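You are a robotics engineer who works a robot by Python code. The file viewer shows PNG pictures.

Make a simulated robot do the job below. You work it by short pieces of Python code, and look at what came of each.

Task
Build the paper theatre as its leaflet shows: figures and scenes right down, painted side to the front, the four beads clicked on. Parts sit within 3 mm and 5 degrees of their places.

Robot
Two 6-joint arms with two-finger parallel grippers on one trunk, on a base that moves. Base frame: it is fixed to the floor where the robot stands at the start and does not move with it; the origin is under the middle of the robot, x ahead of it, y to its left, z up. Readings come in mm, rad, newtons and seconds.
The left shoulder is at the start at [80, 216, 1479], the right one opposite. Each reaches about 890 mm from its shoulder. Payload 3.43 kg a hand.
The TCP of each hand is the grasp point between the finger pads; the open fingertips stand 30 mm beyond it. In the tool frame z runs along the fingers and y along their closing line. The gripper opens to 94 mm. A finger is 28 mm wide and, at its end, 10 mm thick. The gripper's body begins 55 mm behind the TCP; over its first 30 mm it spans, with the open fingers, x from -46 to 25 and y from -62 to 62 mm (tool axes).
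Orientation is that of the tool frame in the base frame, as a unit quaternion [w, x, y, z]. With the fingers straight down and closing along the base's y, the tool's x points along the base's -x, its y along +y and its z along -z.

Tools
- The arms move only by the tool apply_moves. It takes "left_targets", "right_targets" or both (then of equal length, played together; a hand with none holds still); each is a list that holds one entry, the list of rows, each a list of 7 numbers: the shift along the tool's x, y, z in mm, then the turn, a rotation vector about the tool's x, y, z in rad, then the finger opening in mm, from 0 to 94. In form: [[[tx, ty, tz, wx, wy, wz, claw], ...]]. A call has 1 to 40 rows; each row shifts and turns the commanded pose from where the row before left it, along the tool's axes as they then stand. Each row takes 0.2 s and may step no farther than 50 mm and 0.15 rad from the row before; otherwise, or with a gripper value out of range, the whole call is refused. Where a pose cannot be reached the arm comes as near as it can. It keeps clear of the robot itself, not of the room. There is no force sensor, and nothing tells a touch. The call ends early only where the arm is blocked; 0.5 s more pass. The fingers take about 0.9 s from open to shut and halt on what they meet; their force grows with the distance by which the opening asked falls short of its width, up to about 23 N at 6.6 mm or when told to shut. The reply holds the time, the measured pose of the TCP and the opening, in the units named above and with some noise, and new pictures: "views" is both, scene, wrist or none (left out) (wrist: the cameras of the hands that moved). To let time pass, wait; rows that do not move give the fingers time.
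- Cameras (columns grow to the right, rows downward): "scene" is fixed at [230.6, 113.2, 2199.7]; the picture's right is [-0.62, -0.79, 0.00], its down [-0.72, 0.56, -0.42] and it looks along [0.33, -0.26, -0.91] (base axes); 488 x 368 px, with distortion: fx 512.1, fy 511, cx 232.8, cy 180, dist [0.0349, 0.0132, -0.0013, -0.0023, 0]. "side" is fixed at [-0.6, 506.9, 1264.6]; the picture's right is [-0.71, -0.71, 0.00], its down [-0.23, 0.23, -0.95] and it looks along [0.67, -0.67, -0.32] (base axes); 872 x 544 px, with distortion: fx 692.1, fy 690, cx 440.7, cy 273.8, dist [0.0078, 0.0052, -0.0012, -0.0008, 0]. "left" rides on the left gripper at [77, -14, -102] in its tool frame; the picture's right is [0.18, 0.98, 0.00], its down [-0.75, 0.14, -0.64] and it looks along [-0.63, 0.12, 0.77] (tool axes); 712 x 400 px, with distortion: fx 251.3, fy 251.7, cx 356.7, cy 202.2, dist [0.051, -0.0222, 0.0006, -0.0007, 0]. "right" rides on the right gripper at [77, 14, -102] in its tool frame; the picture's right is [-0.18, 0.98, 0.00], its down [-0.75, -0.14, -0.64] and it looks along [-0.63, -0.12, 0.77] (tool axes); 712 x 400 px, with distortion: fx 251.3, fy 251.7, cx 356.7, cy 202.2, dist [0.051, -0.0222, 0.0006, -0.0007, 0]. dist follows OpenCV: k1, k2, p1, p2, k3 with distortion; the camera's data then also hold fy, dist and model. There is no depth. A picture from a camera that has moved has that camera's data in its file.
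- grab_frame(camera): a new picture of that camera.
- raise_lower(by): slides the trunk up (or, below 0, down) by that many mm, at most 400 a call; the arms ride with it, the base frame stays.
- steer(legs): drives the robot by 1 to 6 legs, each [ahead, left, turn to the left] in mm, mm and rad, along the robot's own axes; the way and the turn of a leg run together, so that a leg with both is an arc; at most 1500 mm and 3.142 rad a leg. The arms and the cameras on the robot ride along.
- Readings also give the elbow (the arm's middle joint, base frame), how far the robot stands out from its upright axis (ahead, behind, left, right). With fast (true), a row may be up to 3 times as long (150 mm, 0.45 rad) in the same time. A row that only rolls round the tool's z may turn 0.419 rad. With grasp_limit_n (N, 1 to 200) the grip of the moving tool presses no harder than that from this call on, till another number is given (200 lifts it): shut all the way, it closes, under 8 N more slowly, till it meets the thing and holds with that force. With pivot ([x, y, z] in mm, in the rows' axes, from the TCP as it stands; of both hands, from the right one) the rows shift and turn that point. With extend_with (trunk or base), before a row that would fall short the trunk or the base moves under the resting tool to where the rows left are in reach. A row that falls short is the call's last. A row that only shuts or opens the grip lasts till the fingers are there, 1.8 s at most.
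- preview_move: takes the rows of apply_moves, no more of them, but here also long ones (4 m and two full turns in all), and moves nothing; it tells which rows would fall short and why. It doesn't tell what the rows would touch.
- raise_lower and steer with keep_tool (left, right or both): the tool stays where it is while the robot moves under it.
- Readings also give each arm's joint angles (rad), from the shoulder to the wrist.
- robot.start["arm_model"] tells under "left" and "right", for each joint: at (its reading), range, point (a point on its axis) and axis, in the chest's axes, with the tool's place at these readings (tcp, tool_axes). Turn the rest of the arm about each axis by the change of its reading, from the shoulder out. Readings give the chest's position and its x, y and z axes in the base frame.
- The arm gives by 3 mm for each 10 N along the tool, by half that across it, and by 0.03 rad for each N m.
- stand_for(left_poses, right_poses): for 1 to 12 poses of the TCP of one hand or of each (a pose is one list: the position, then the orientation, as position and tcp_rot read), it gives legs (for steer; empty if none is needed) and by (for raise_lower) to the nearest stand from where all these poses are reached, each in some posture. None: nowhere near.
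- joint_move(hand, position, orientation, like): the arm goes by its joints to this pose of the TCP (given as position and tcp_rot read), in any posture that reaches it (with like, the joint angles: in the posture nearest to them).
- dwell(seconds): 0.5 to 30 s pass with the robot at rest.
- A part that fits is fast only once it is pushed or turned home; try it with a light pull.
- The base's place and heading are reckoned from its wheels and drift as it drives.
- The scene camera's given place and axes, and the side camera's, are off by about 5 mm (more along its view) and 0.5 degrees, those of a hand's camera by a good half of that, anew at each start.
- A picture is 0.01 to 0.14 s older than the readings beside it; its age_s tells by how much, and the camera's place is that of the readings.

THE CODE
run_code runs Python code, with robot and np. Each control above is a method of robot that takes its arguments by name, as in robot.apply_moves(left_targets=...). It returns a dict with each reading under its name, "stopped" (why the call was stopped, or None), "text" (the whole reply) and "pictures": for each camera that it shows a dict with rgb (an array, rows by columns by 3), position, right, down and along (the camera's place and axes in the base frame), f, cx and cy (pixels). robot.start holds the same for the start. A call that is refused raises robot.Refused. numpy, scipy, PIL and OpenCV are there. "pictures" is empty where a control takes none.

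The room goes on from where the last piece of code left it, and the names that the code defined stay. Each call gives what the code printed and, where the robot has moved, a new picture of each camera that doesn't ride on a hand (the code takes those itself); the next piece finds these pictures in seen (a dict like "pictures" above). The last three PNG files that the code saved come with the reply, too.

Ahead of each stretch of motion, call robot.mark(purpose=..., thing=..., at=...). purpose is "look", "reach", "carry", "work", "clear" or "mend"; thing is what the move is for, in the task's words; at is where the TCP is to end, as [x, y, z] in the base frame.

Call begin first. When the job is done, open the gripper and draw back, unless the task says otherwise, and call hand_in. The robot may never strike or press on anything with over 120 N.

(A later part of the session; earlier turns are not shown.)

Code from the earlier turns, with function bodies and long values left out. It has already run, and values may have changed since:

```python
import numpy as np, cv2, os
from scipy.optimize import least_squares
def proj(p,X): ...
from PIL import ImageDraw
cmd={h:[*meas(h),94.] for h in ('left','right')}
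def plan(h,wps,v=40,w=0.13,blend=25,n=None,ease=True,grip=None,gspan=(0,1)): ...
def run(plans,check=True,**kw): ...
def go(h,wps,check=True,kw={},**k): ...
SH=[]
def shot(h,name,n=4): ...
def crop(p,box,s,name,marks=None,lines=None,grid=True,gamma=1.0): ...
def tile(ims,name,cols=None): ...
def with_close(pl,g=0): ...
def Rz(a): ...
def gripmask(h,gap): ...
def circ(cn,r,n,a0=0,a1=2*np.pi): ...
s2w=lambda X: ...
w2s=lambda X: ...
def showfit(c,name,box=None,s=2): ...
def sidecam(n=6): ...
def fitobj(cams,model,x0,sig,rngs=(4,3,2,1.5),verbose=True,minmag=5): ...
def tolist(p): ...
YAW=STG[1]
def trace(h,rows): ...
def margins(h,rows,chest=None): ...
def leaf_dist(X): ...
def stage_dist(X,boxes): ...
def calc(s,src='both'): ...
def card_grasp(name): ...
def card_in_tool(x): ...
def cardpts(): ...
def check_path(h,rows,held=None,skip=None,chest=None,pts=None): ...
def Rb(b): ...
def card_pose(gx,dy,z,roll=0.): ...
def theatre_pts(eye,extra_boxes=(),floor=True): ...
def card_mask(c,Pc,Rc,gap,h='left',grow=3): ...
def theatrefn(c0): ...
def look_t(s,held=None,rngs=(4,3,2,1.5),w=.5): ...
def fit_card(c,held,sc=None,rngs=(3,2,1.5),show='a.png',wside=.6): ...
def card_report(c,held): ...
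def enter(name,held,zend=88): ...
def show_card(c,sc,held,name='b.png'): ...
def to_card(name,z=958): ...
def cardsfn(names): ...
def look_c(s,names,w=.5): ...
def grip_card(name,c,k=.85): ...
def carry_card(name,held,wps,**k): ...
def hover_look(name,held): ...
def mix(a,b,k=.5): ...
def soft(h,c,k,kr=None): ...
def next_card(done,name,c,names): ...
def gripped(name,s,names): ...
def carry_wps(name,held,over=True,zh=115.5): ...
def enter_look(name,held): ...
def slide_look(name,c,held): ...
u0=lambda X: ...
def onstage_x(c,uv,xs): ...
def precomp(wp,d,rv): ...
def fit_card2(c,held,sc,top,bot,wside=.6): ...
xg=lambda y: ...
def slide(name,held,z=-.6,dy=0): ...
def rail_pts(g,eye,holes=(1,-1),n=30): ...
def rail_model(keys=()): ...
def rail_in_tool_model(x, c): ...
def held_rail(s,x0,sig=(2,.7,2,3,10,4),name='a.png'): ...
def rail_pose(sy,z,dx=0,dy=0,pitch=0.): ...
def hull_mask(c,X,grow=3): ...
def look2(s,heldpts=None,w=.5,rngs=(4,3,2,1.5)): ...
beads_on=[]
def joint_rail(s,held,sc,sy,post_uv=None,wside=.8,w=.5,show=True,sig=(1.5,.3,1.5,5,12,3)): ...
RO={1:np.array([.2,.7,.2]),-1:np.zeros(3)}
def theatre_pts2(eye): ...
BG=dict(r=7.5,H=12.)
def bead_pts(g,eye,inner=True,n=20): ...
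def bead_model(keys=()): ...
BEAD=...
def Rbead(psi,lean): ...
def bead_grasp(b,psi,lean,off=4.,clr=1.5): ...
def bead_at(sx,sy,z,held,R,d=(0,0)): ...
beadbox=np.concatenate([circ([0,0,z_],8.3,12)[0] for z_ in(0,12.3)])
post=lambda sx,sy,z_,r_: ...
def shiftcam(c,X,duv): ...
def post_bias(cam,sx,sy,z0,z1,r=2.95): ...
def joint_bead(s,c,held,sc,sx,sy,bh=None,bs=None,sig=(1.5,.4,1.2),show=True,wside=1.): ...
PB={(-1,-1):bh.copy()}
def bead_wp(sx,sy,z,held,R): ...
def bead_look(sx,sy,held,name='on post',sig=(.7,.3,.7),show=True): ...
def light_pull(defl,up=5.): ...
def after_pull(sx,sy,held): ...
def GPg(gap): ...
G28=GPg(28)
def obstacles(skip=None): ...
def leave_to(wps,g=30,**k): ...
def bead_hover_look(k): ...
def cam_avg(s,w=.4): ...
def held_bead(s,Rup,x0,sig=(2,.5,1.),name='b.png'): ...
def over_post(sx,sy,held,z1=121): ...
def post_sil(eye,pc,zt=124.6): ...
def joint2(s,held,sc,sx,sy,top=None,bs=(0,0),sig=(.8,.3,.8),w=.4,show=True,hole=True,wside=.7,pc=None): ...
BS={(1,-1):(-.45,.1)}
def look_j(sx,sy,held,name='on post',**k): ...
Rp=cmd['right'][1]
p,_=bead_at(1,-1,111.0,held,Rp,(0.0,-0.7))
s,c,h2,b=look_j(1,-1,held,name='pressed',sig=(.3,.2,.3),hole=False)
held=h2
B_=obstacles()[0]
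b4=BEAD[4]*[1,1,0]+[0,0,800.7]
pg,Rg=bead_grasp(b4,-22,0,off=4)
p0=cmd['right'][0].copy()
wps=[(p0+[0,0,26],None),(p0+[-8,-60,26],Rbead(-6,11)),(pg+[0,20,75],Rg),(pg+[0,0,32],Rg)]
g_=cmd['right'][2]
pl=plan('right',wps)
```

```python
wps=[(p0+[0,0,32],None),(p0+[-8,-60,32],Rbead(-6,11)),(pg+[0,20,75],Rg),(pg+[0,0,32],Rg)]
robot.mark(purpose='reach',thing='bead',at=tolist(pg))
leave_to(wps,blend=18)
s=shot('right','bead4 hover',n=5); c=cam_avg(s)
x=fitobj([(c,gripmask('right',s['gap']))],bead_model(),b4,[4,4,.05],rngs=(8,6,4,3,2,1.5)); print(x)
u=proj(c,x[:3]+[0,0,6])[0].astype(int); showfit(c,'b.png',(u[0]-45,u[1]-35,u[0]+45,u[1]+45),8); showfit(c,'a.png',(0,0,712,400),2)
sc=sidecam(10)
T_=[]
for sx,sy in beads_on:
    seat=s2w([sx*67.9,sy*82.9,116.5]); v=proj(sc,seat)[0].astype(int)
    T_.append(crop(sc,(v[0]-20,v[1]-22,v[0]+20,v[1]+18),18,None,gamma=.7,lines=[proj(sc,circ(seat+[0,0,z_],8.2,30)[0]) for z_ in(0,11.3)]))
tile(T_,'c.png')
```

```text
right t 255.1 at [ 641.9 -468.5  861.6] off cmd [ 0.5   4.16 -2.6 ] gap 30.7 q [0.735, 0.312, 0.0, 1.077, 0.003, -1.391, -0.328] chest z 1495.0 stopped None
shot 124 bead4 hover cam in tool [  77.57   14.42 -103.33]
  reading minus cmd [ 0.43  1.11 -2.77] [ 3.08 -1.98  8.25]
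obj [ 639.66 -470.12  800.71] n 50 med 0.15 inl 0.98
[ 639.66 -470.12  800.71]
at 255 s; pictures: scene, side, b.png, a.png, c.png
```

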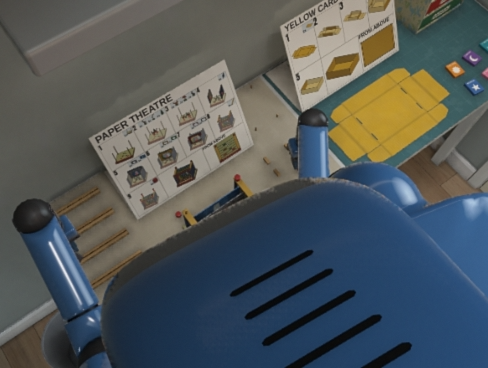

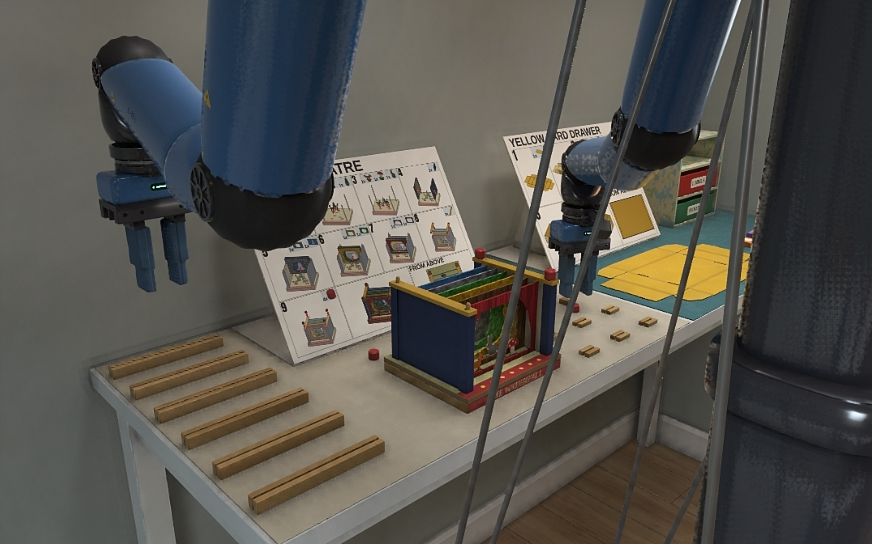

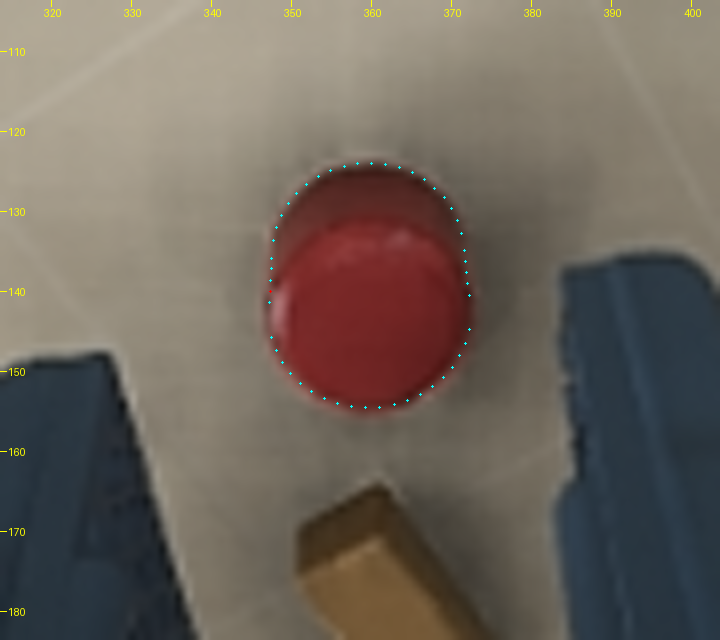

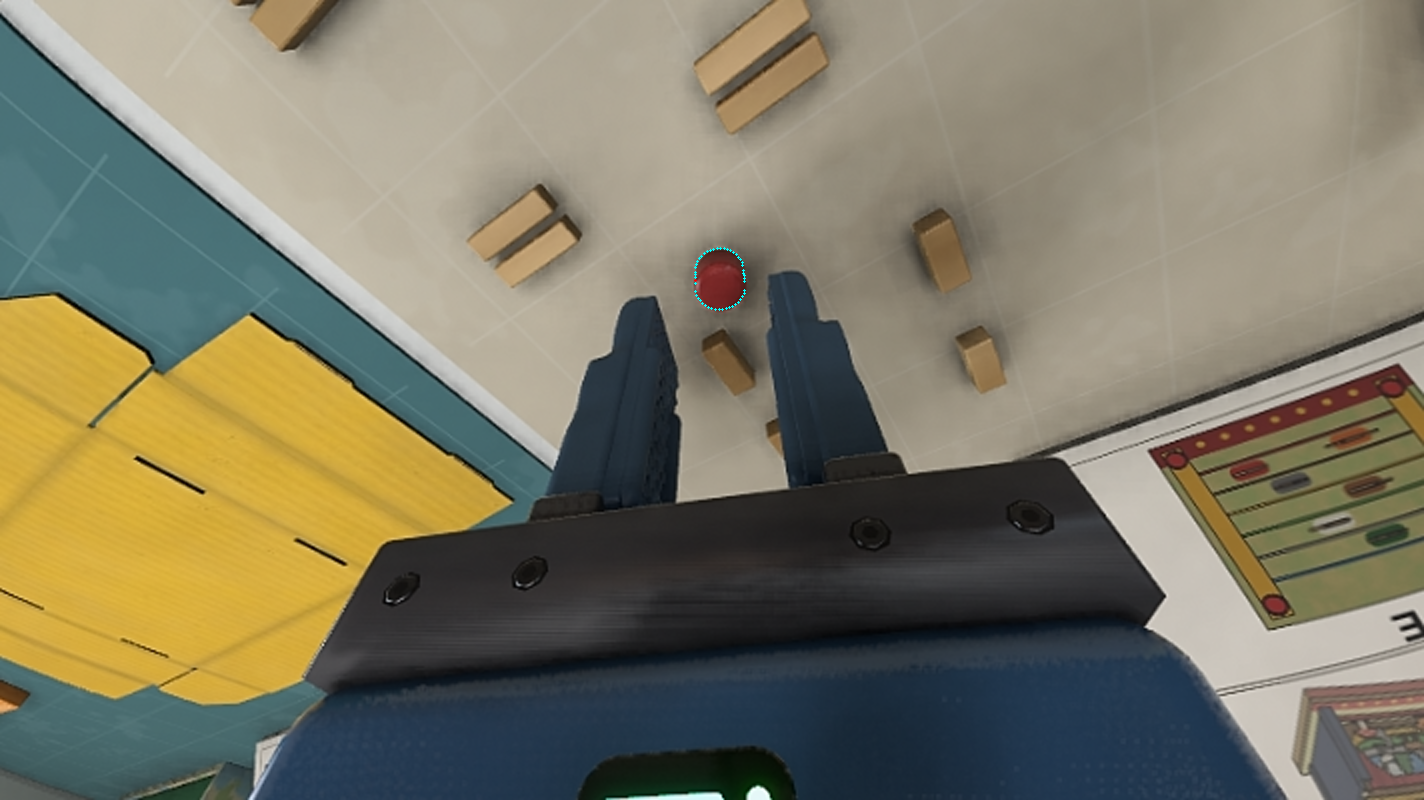

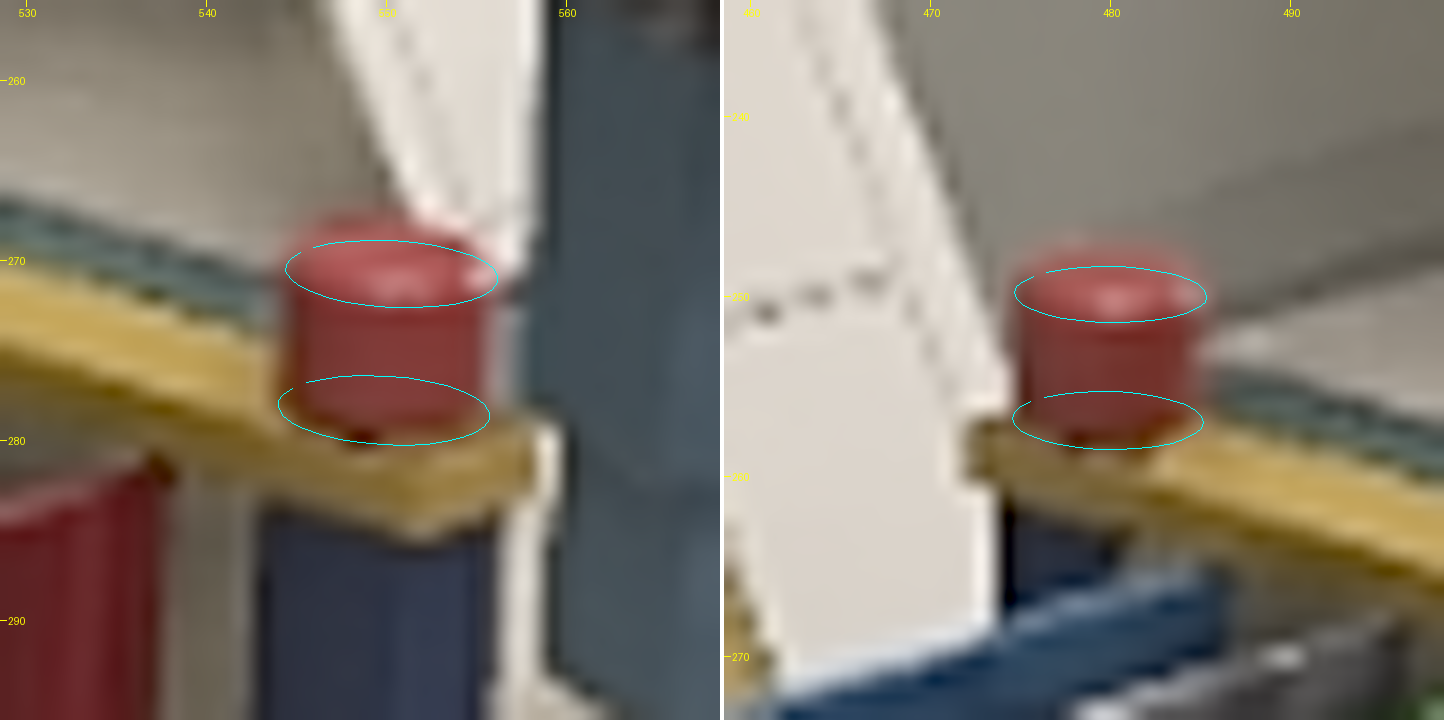

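```python
print(BG, RO)
for i in range(100,len(SH)):
    s_=SH[i]; c_=s_.get('vis') or calc(s_)
    o=[]
    for sx,sy in [(-1,-1),(1,-1)]:
        P=s2w([sx*67.9,sy*82.9,120]); d=P-c_['position']
        o.append((proj(c_,P)[0].round().astype(int).tolist(),round(float(np.linalg.norm(d))),round(float(np.degrees(np.arcsin(-d[2]/np.linalg.norm(d)))))))
    print(i,s_['hand'],s_['name'],o)
```

```text
{'r': 8.22, 'H': 11.3} {1: array([0.2, 0.7, 0.2]), -1: array([0., 0., 0.])}
100 left rail2 gripped [([-2108, -509], 244, -1), ([1910542, -249241], 268, -1)]
101 left rail2 over posts [([10, -26], 215, 43), ([115, 203], 264, 34)]
102 left rail2 entering [([-11, -17], 204, 40), ([97, 216], 255, 31)]
103 left rail2 down [([-17, -5], 199, 38), ([90, 225], 252, 29)]
104 right rail1 hover [([54, 362], 246, 13), ([277, 340], 154, 21)]
105 right rail1 gripped [([48, 442], 235, -3), ([241, 560], 142, -5)]
106 right rail1 over posts [([343, 88], 151, 74), ([377, 248], 227, 40)]
107 right rail1 entering [([345, 92], 136, 73), ([380, 260], 216, 37)]
108 right rail1 down [([342, 97], 127, 72), ([380, 269], 211, 35)]
109 right bead3 hover [([4620821, -1716573], 125, 10), ([748, 368], 172, 7)]
110 right bead3 gripped [([1854, -130], 120, -5), ([143, 84], 166, -3)]
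111 right bead3 over post [([357, 140], 165, 64), ([383, 267], 255, 36)]
112 right on post [([354, 153], 155, 61), ([382, 279], 250, 33)]
113 right on post [([357, 153], 152, 61), ([384, 281], 247, 32)]
114 right pressed [([356, 157], 148, 60), ([384, 285], 245, 32)]
115 right pulled [([356, 153], 151, 61), ([384, 282], 246, 32)]
116 right bead2 hover [([612, 357], 196, 0), ([345, 375], 173, 1)]
117 right bead2 gripped [([679, 448], 184, -10), ([337, 471], 159, -11)]
118 right bead over post [([313, 5], 129, 75), ([357, 132], 163, 50)]
119 right on post [([352, 188], 118, 73), ([355, 146], 154, 47)]
120 right on post [([352, 191], 118, 73), ([355, 146], 154, 47)]
121 right on post [([378, 303], 116, 73), ([356, 147], 153, 47)]
122 right pressed [([412, 437], 108, 72), ([357, 157], 148, 44)]
123 right pulled [([397, 383], 112, 73), ([356, 152], 150, 46)]
124 right bead4 hover [([225, 313], 178, 6), ([-9775258, 947784], 201, 6)]
at 255 s; pictures: none, as the robot has not moved
```

```python
sc=sidecam(30)
def prof(img,col,r0,r1):
    return img[r0:r1,col].astype(float)
T_=[]
for P in [s2w([-67.9,-82.9,116.5]),s2w([67.9,-82.9,116.5]),BEAD[1]]:
    v=proj(sc,P)[0].astype(int)
    L=[proj(sc,circ(P+[0,0,z_],8.2,30)[0]) for z_ in(0,11.3)]
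    if P[2]>900:
        q=np.array([[-77.7,-7.7],[77.7,-7.7],[77.7,7.7],[-77.7,7.7],[-77.7,-7.7]])
        for z_ in (110.4,115.7):
            pts=np.concatenate([np.linspace([a[0],a[1]-82.9,z_],[b_[0],b_[1]-82.9,z_],20) for a,b_ in zip(q[:-1],q[1:])])
            L.append((proj(sc,s2w(pts)),(255,0,255)))
    T_.append(crop(sc,(v[0]-16,v[1]-18,v[0]+16,v[1]+14),18,None,gamma=.7,lines=L))
tile(T_,'c.png')
T_=[]
for P in [s2w([-67.9,-82.9,116.5]),s2w([67.9,-82.9,116.5]),BEAD[1]]:
    v=proj(sc,P)[0].astype(int); T_.append(crop(sc,(v[0]-16,v[1]-18,v[0]+16,v[1]+14),18,None,gamma=.7))
tile(T_,'b.png')
```

```text
at 255 s; pictures: c.png, b.png
```

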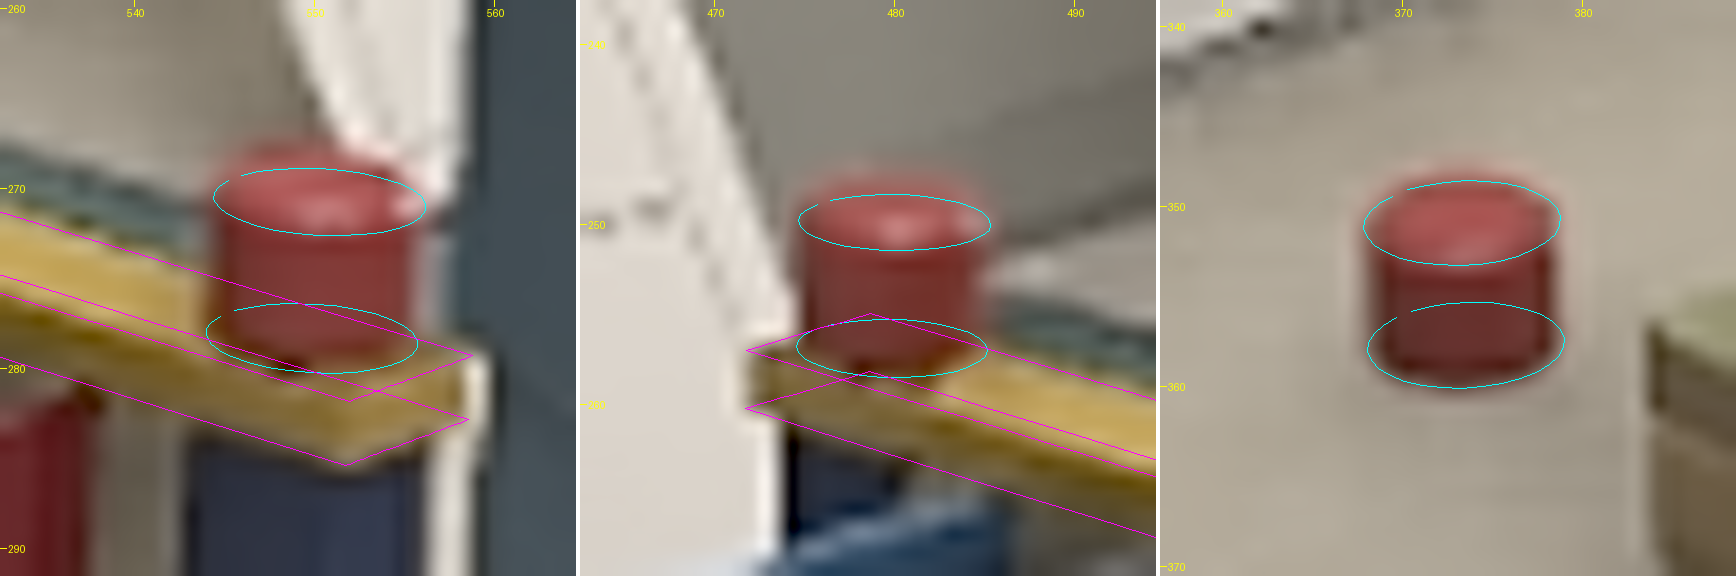

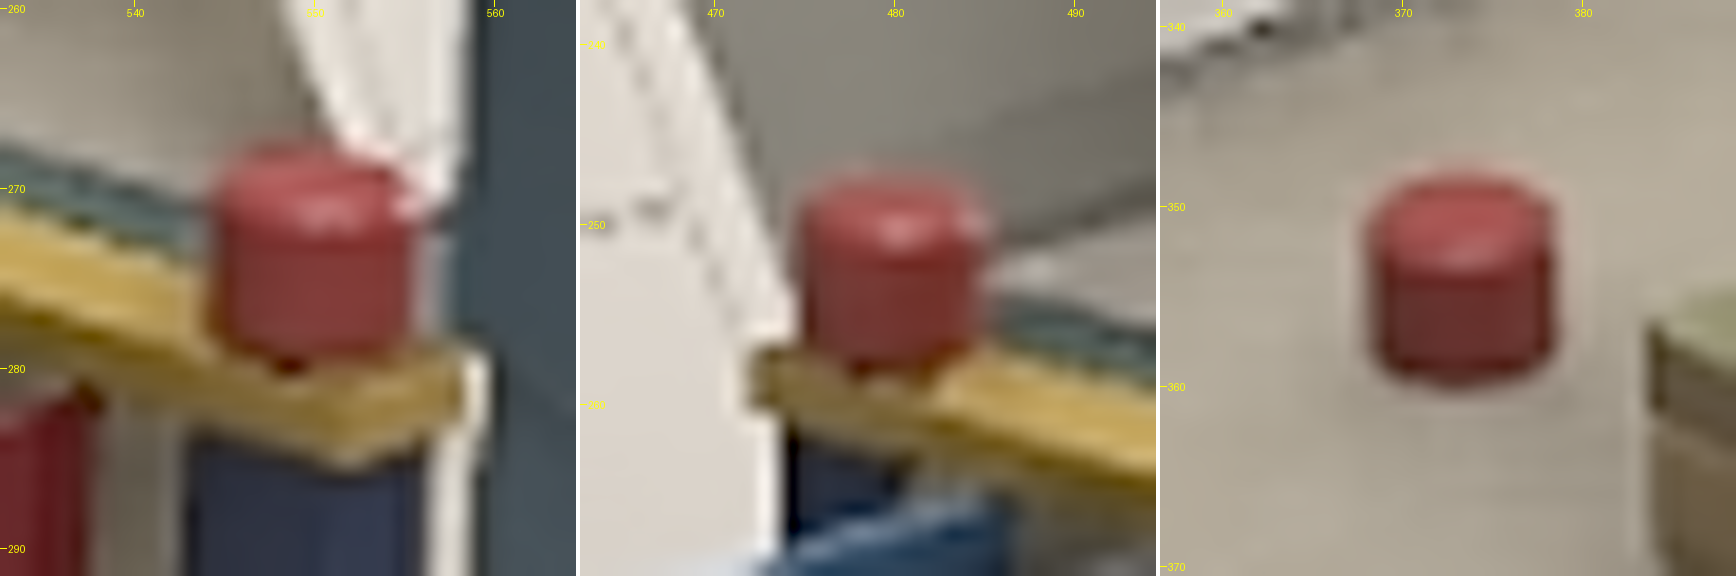

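```python
def px2plane(c,uv,z):
    f=lambda q:proj(c,np.array([q[0],q[1],z]))[0]-uv
    q=least_squares(f,[640,-470]).x; return np.array([q[0],q[1],z])
pg,Rg=bead_grasp(x[:3],-22,0,off=3.5)
for uv in [(350.5,169.5),(361,164),(362.5,166)]:
    P=px2plane(c,np.array(uv),800.7); print(P,'in tool at grasp',(P-pg)@Rg)
print(pg, cmd['right'][0], c['tool'][0])
```

```text
[ 658.49 -490.81  800.7 ] in tool at grasp [-22.02 -11.44  31.51]
[ 658.94 -481.6   800.7 ] in tool at grasp [-18.75  -2.82  31.51]
[ 661.01 -481.61  800.7 ] in tool at grasp [-20.66  -2.    31.51]
[ 642.87 -471.52  832.21] [ 641.4  -472.66  864.2 ] [ 641.66 -471.99  862.54]
at 255 s; pictures: none, as the robot has not moved
```

```python
pg=pg+[0,0,.7]
robot.mark(purpose='reach',thing='bead',at=tolist(pg))
run({'right':with_close(plan('right',[(pg,Rg)],v=14))})
s=shot('right','bead4 gripped',n=5); c=cam_avg(s)
Rup=Rg.T@Rz(YAW+np.radians(-22))
held=held_bead(s,Rup,Rg.T@(x[:3]-pg)); print(held, Rg.T@(x[:3]-pg))
```

```text
right t 256.9 at [ 641.5 -468.7  831.2] off cmd [-1.37  2.82 -1.71] gap 15.7 q [0.735, 0.354, 0.0, 0.913, 0.003, -1.269, -0.326] chest z 1495.0 stopped None
shot 125 bead4 gripped cam in tool [  77.33   13.64 -101.64]
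  reading minus cmd [-1.35 -0.57 -2.66] [3.91 1.08 4.85]
obj [ 1.7  -0.46 31.68] n 35 med 0.07 inl 0.94
(array([ 1.7 , -0.46, 31.68]), array([[-1.,  0.,  0.],
       [-0.,  1.,  0.],
       [ 0.,  0., -1.]])) [ 3.5 -0.  32.2]
at 257 s; pictures: scene, side, b.png
```

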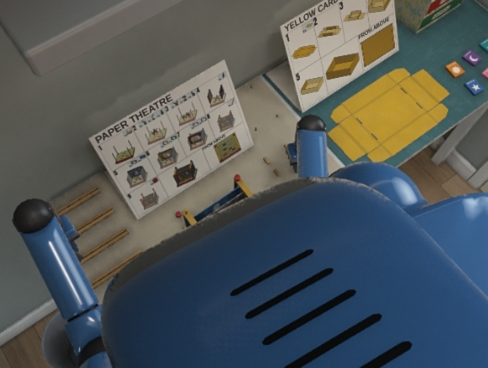

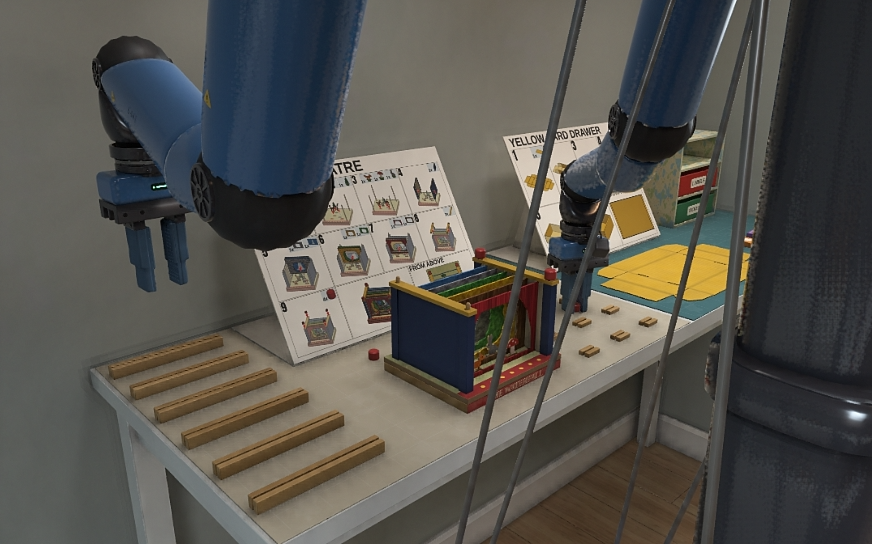

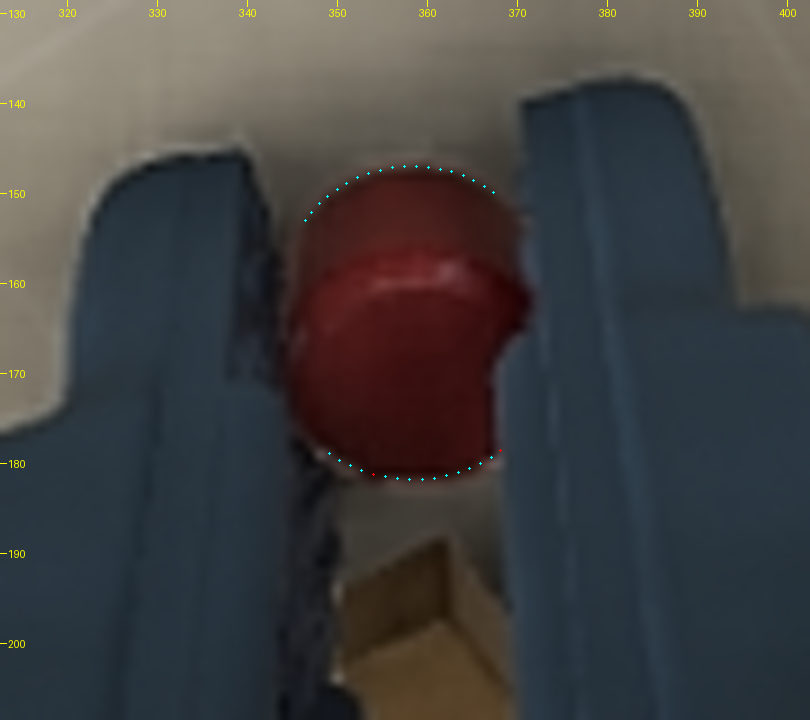

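```python
held=(np.array([2.3,-.35,30.7]),Rup)
PB[(-1,1)]=np.zeros(3); PB[(1,1)]=np.zeros(3)
Rp=Rbead(0,0); pe,_=bead_at(-1,1,135,held,Rp)
p0=cmd['right'][0].copy()
wps=[(p0+[0,0,45],None),(np.array([600,-335,1005.]),Rbead(-10,0)),(pe+[3,-35,14],Rp),(pe,Rp)]
pl=plan('right',wps,blend=35); print(len(pl[0]),pe)
BB=beadbox@held[1].T+held[0]
print([round(stage_dist(np.r_[G28,BB]@R.T+p,B_),1) for p,R in trace('right',pl[0])])
margins('right',pl[0]); print(robot.preview_move(right_targets=[pl[0]])['text'][:200])
sc0=sidecam(20)
T_=[]
for sx,sy in [(-1,1),(1,1)]:
    pc=np.array([sx*67.9,sy*82.9,0]); v=proj(sc0,s2w(pc+[0,0,120]))[0].astype(int); bx=(v[0]-14,v[1]-14,v[0]+14,v[1]+14)
    im=crop(sc0,bx,28,None,gamma=.7); d=ImageDraw.Draw(im)
    for q in proj(sc0,s2w(post_sil(w2s(sc0['position']),pc)[0])): U,V=(q-bx[:2]+.5)*28-.5; d.ellipse([U-2,V-2,U+2,V+2],fill=(0,255,255))
    T_.append(im)
tile(T_,'c.png')
```

```text
14 [550.98 -90.01 987.7 ]
[np.float64(137.3), np.float64(130.8), np.float64(113.3), np.float64(99.5), np.float64(83.6), np.float64(61.8), np.float64(43.8), np.float64(33.9), np.float64(25.0), np.float64(29.6), np.float64(42.1), np.float64(24.2), np.float64(15.1), np.float64(10.7)]
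q6 [1.35 1.48 1.6  1.7  1.8  1.88 1.93 1.93 1.93 1.92 1.92 1.91 1.88 1.87]
d max 629.2817521039511
every row is in reach
at 257 s; pictures: scene, side, c.png
```

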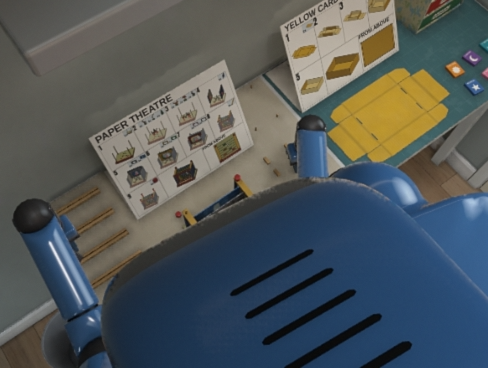

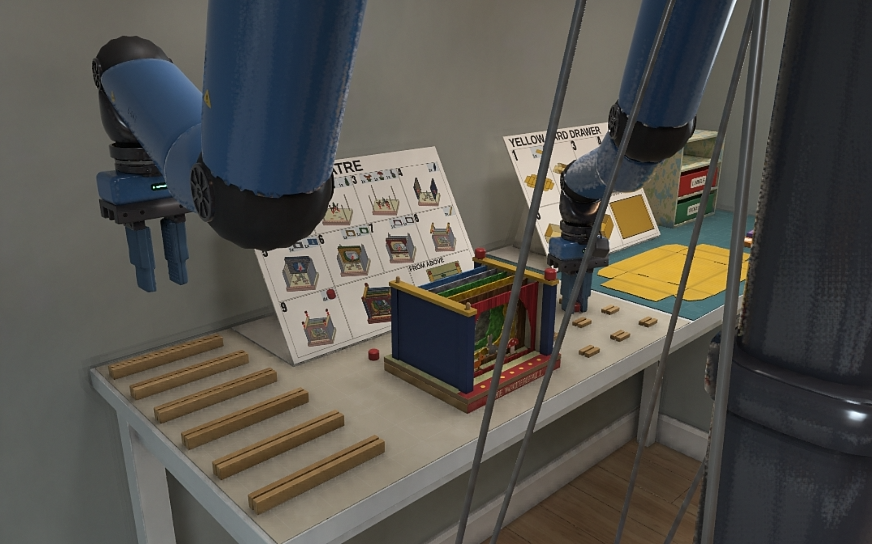

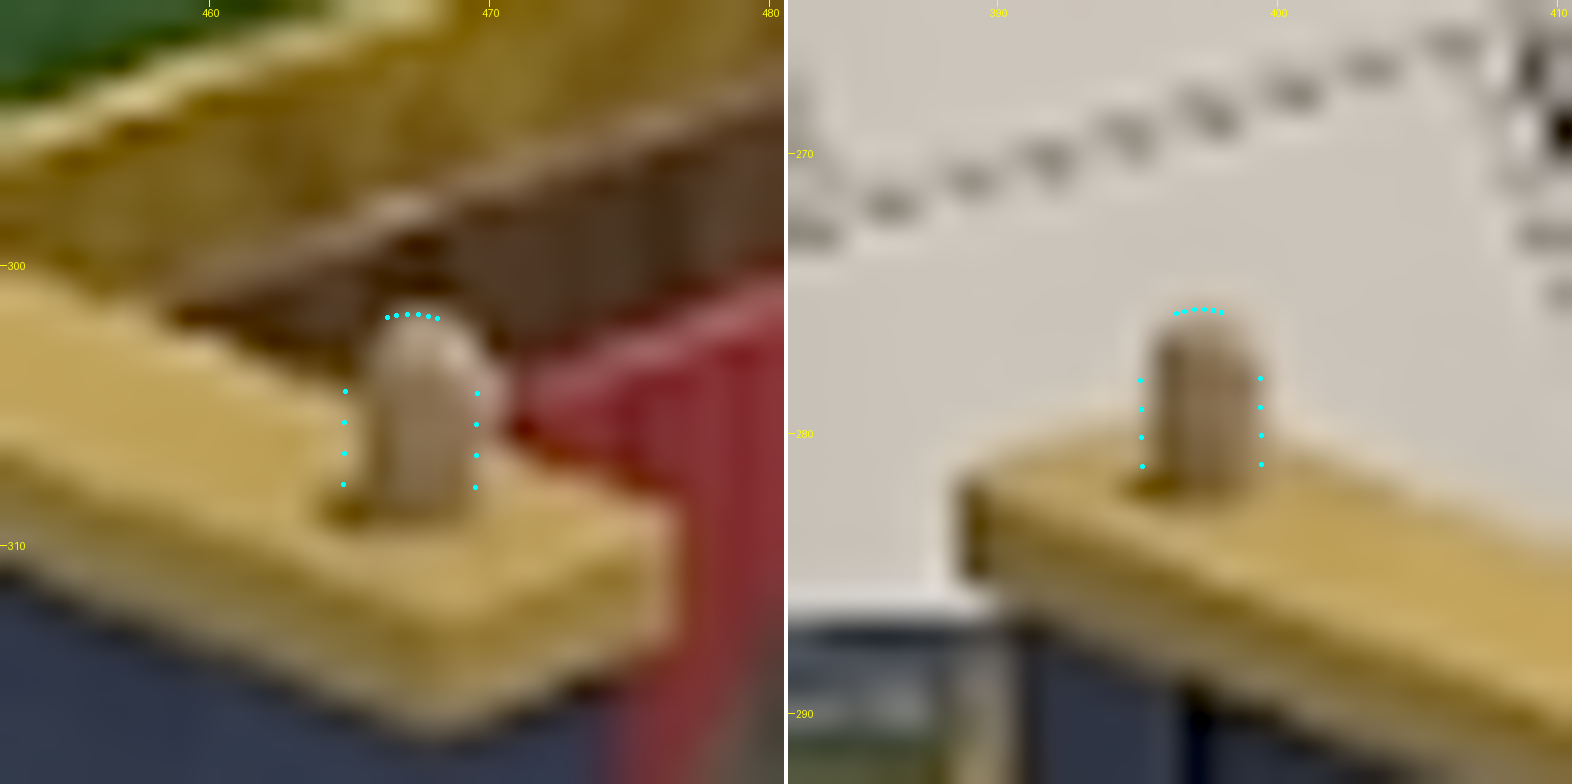

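```python
BS[(-1,1)]=(.3,0.); BS[(1,1)]=(.2,.1)
robot.mark(purpose='carry',thing='bead',at=tolist(bead_at(-1,1,116.8,held,Rp)[0]))
run({'right':pl})
s=shot('right','bead4 over post',n=6); sc=sidecam(10)
c=look2(s,beadbox@held[1].T+held[0]); showfit(c,'a.png',(0,0,712,400),2)
c,h2,b=joint2(s,held,sc,-1,1,bs=BS[(-1,1)],sig=(1.2,.3,1.2))
```

```text
right t 260.1 at [548.6 -88.2 987.5] off cmd [-2.38  1.81 -0.2 ] gap 15.7 q [-0.314, -0.265, 0.0, 2.131, 0.002, -1.862, 0.34] chest z 1495.0 stopped None
shot 126 bead4 over post cam in tool [  78.91   15.23 -101.29]
fit d [-0.08  1.43 -1.48 -0.73  0.08 -2.03] n 260 med err 0.12 inl 0.93
  TCP [-67.27  83.87 163.58] minus cmd [-1.67  0.62 -2.12] [ 0.75 -1.28  0.74] minus reading [ 1.62 -1.56 -1.64]
  held [ 3.13 -0.51 29.38] bead minus post [ -2.6    0.23 134.29] | TCP minus cmd [-1.82  0.32 -2.03] [ 2.26 -1.74  1.94] minus reading [ 1.46 -1.85 -1.54]
at 260 s; pictures: scene, side, a.png, b.png
```

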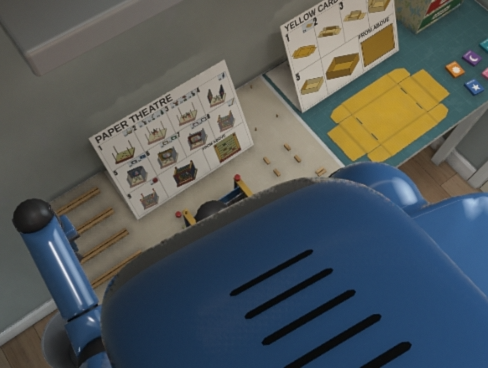

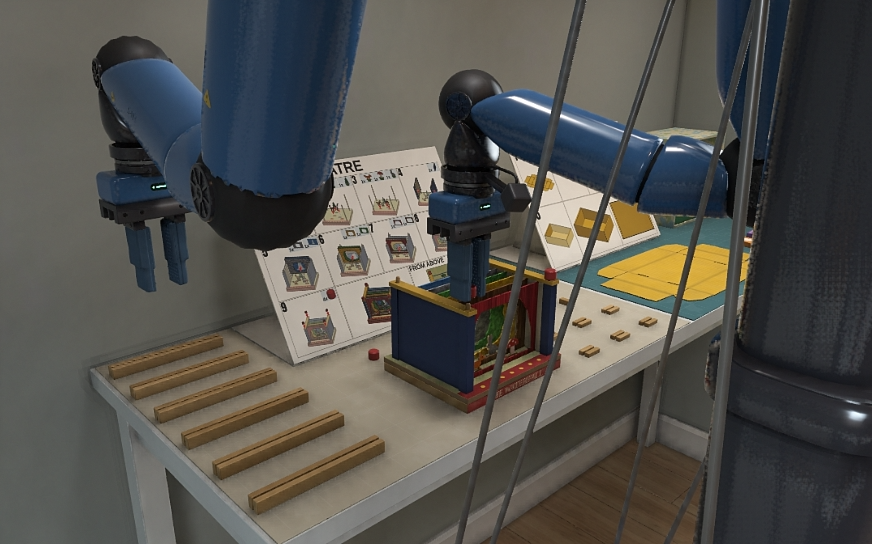

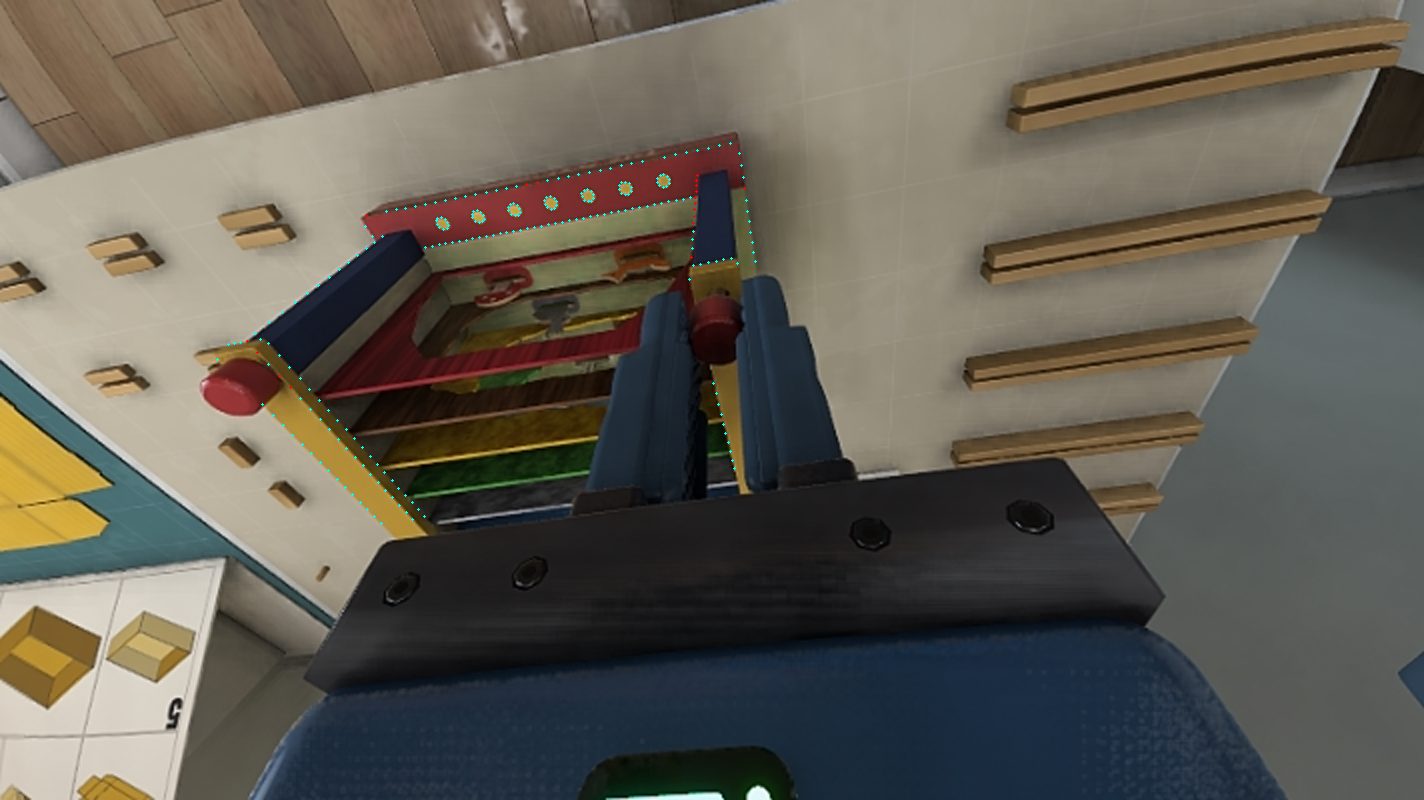

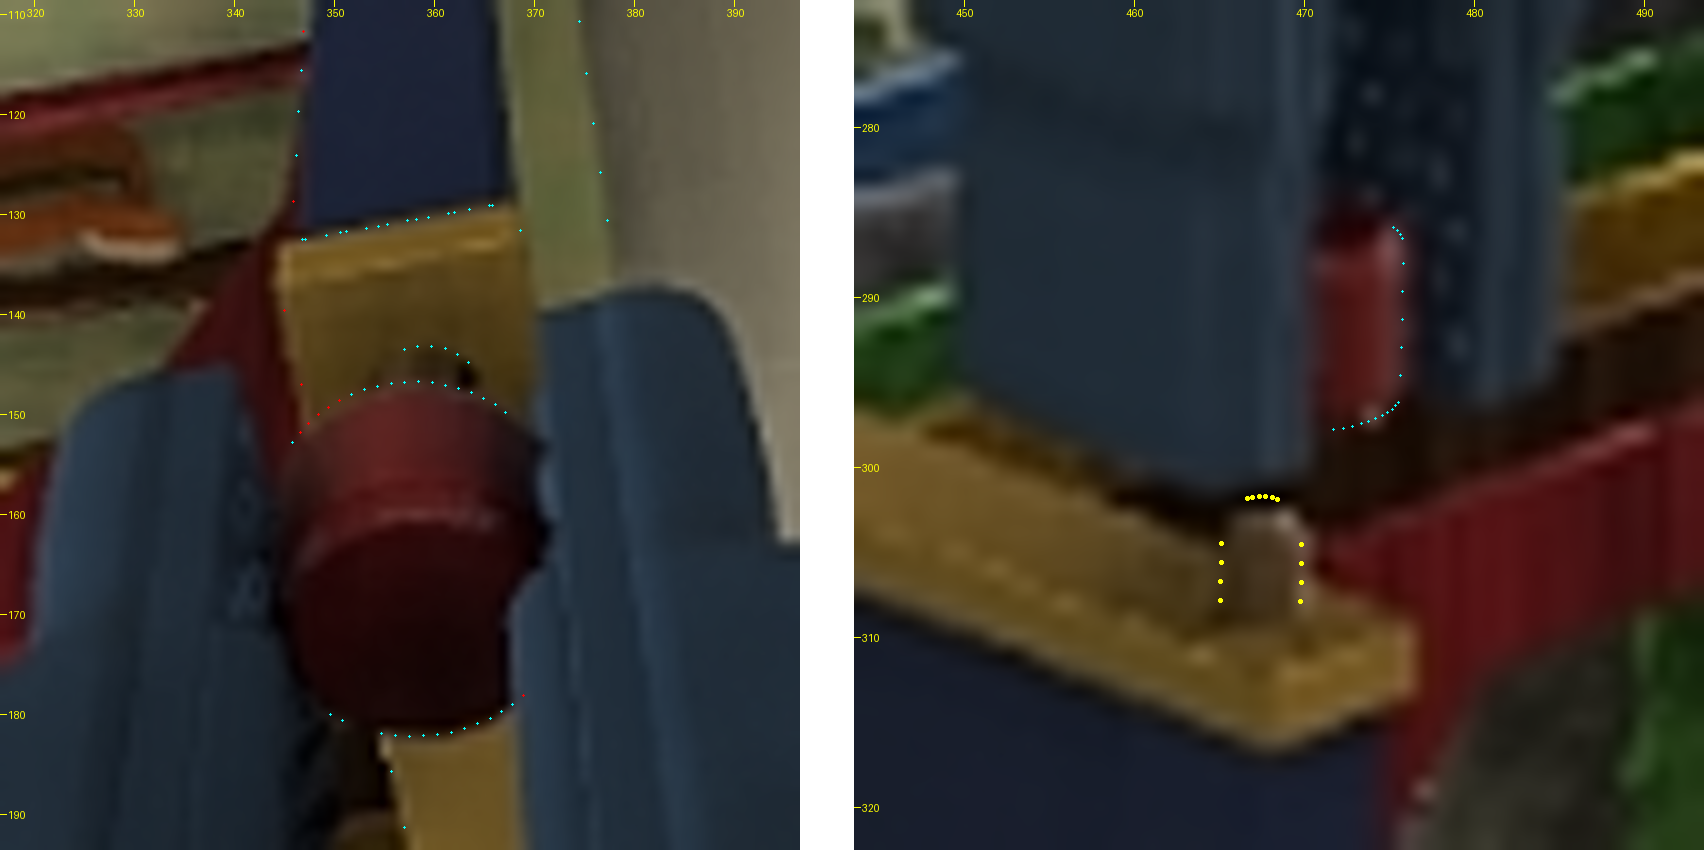

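```python
held=(np.array([2.95,-.45,29.7]),Rup)
soft('right',c,.7)
p,_=bead_at(-1,1,128,held,Rp)
go('right',[(p,Rp)],n=3)
s,c,h2,b=look_j(-1,1,held,sig=(.7,.3,.7))
```

```text
right t 261.1 at [550.3 -87.4 981.8] off cmd [-1.33  2.52  2.1 ] gap 15.7 q [-0.309, -0.262, 0.0, 2.11, 0.002, -1.845, 0.335] chest z 1495.0 stopped None
shot 127 on post cam in tool [  77.4    14.66 -101.09]
  held [ 3.24 -0.5  29.07] bead minus post [  0.03  -0.21 128.95] | TCP minus cmd [ 0.27 -0.22  0.32] [ 2.45 -1.88  1.84] minus reading [ 1.65 -2.9  -1.46]
at 261 s; pictures: scene, side, b.png
```

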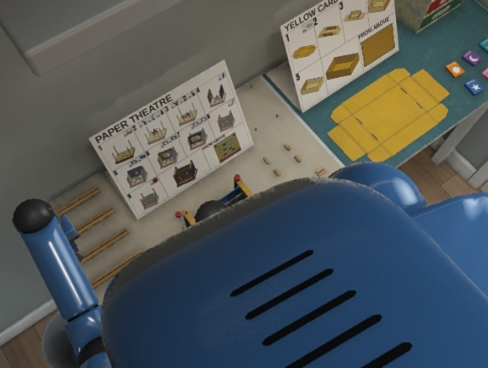

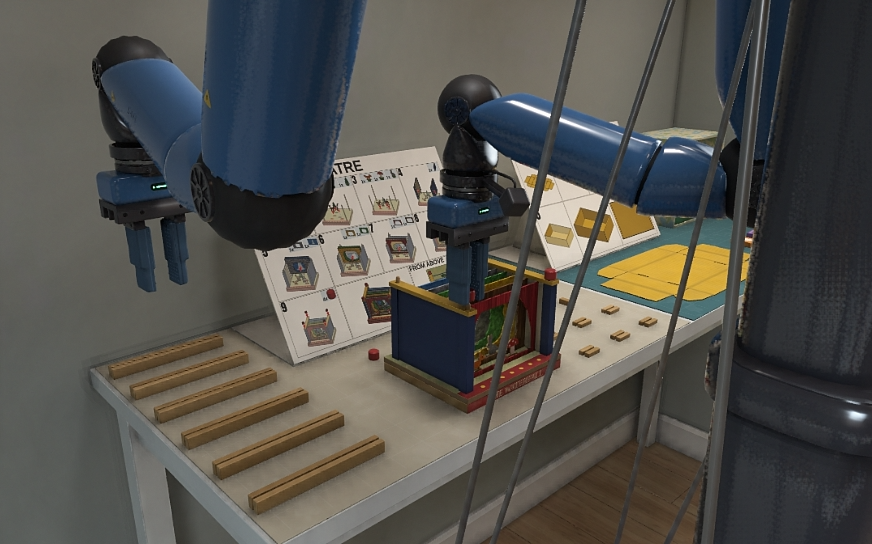

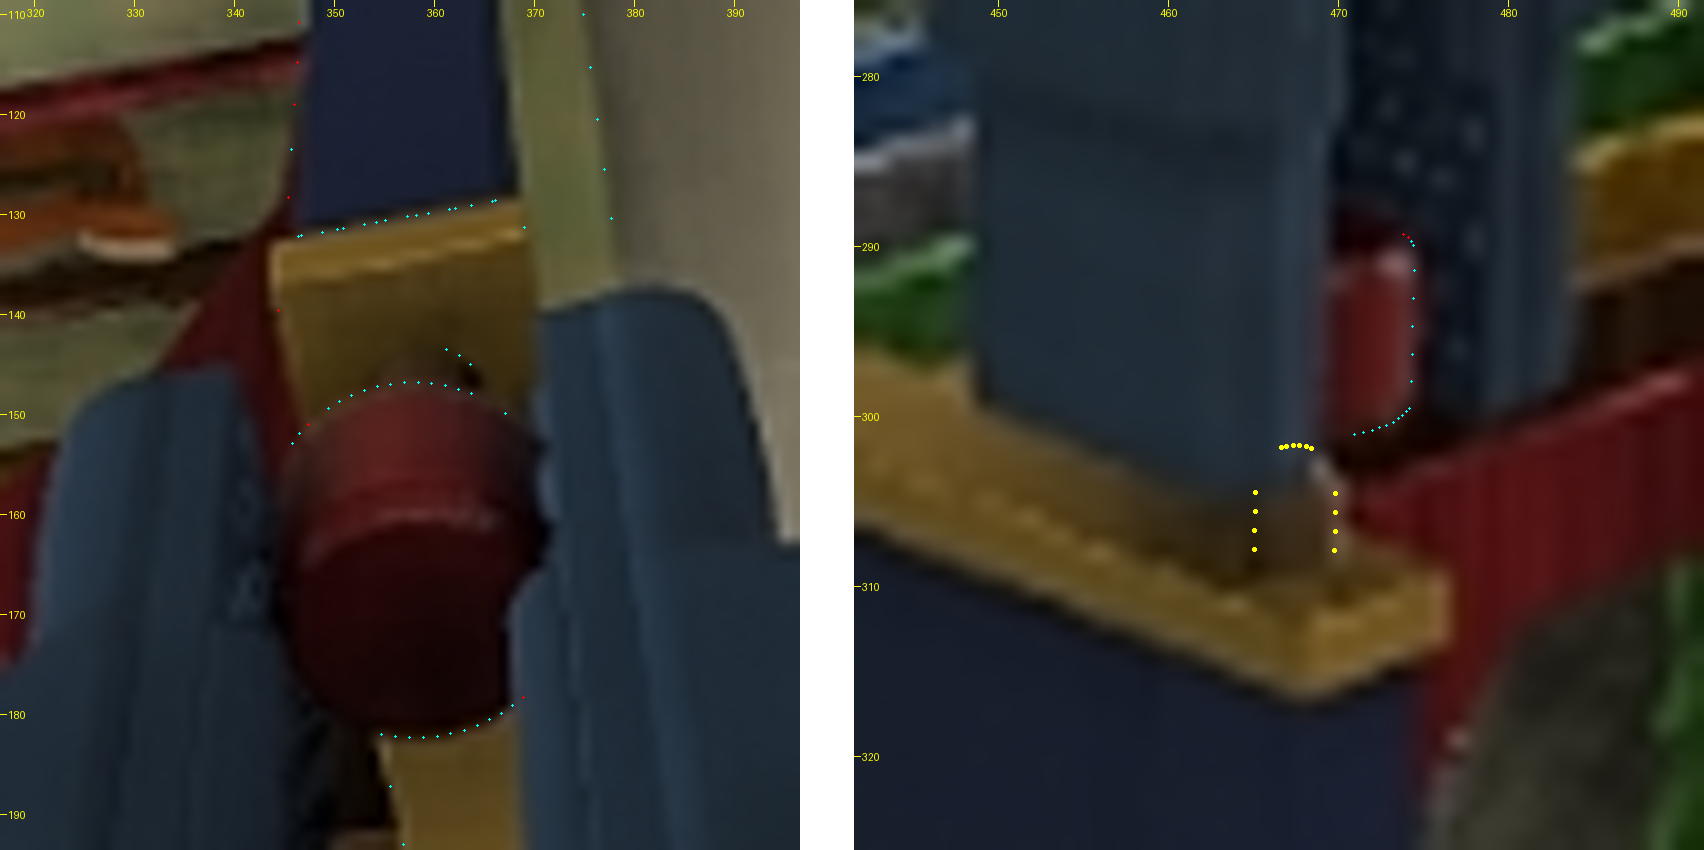

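```python
p,_=bead_at(-1,1,120.3,held,Rp,(0,.15))
go('right',[(p,Rp)],n=4)
held=(np.array([3.15,-.45,29.3]),Rup)
s,c,h2,b=look_j(-1,1,held,sig=(.4,.2,.4))
# where the fingertips are, in the side picture
sc=sidecam(10); t,R=c['tool']; scs=shiftcam(sc,s2w([-67.9,82.9,125]),np.array(BS[(-1,1)]))
g=s['gap']/2; L=[]
for sg in(1,-1):
    q=np.array([[12,sg*g,30],[12,sg*(g+10),30],[-12,sg*(g+10),30],[-12,sg*g,30],[12,sg*g,30]]); L.append(proj(scs,q@R.T+t))
v=proj(sc,t+R@held[0])[0].astype(int); crop(sc,(v[0]-25,v[1]-22,v[0]+25,v[1]+18),20,'c.png',gamma=.6,lines=L)
```

```text
right t 262.1 at [549.8 -87.3 976.1] off cmd [-1.83  2.47  4.1 ] gap 15.7 q [-0.314, -0.265, 0.0, 2.094, 0.002, -1.824, 0.339] chest z 1495.0 stopped None
shot 128 on post cam in tool [ 77.43  15.65 -99.92]
  held [ 3.23 -0.4  29.16] bead minus post [ -0.63   0.75 122.92] | TCP minus cmd [-0.41  0.48  2.09] [ 2.45 -2.13  1.62] minus reading [ 1.52 -2.73 -1.06]
at 262 s; pictures: scene, side, b.png, c.png
```

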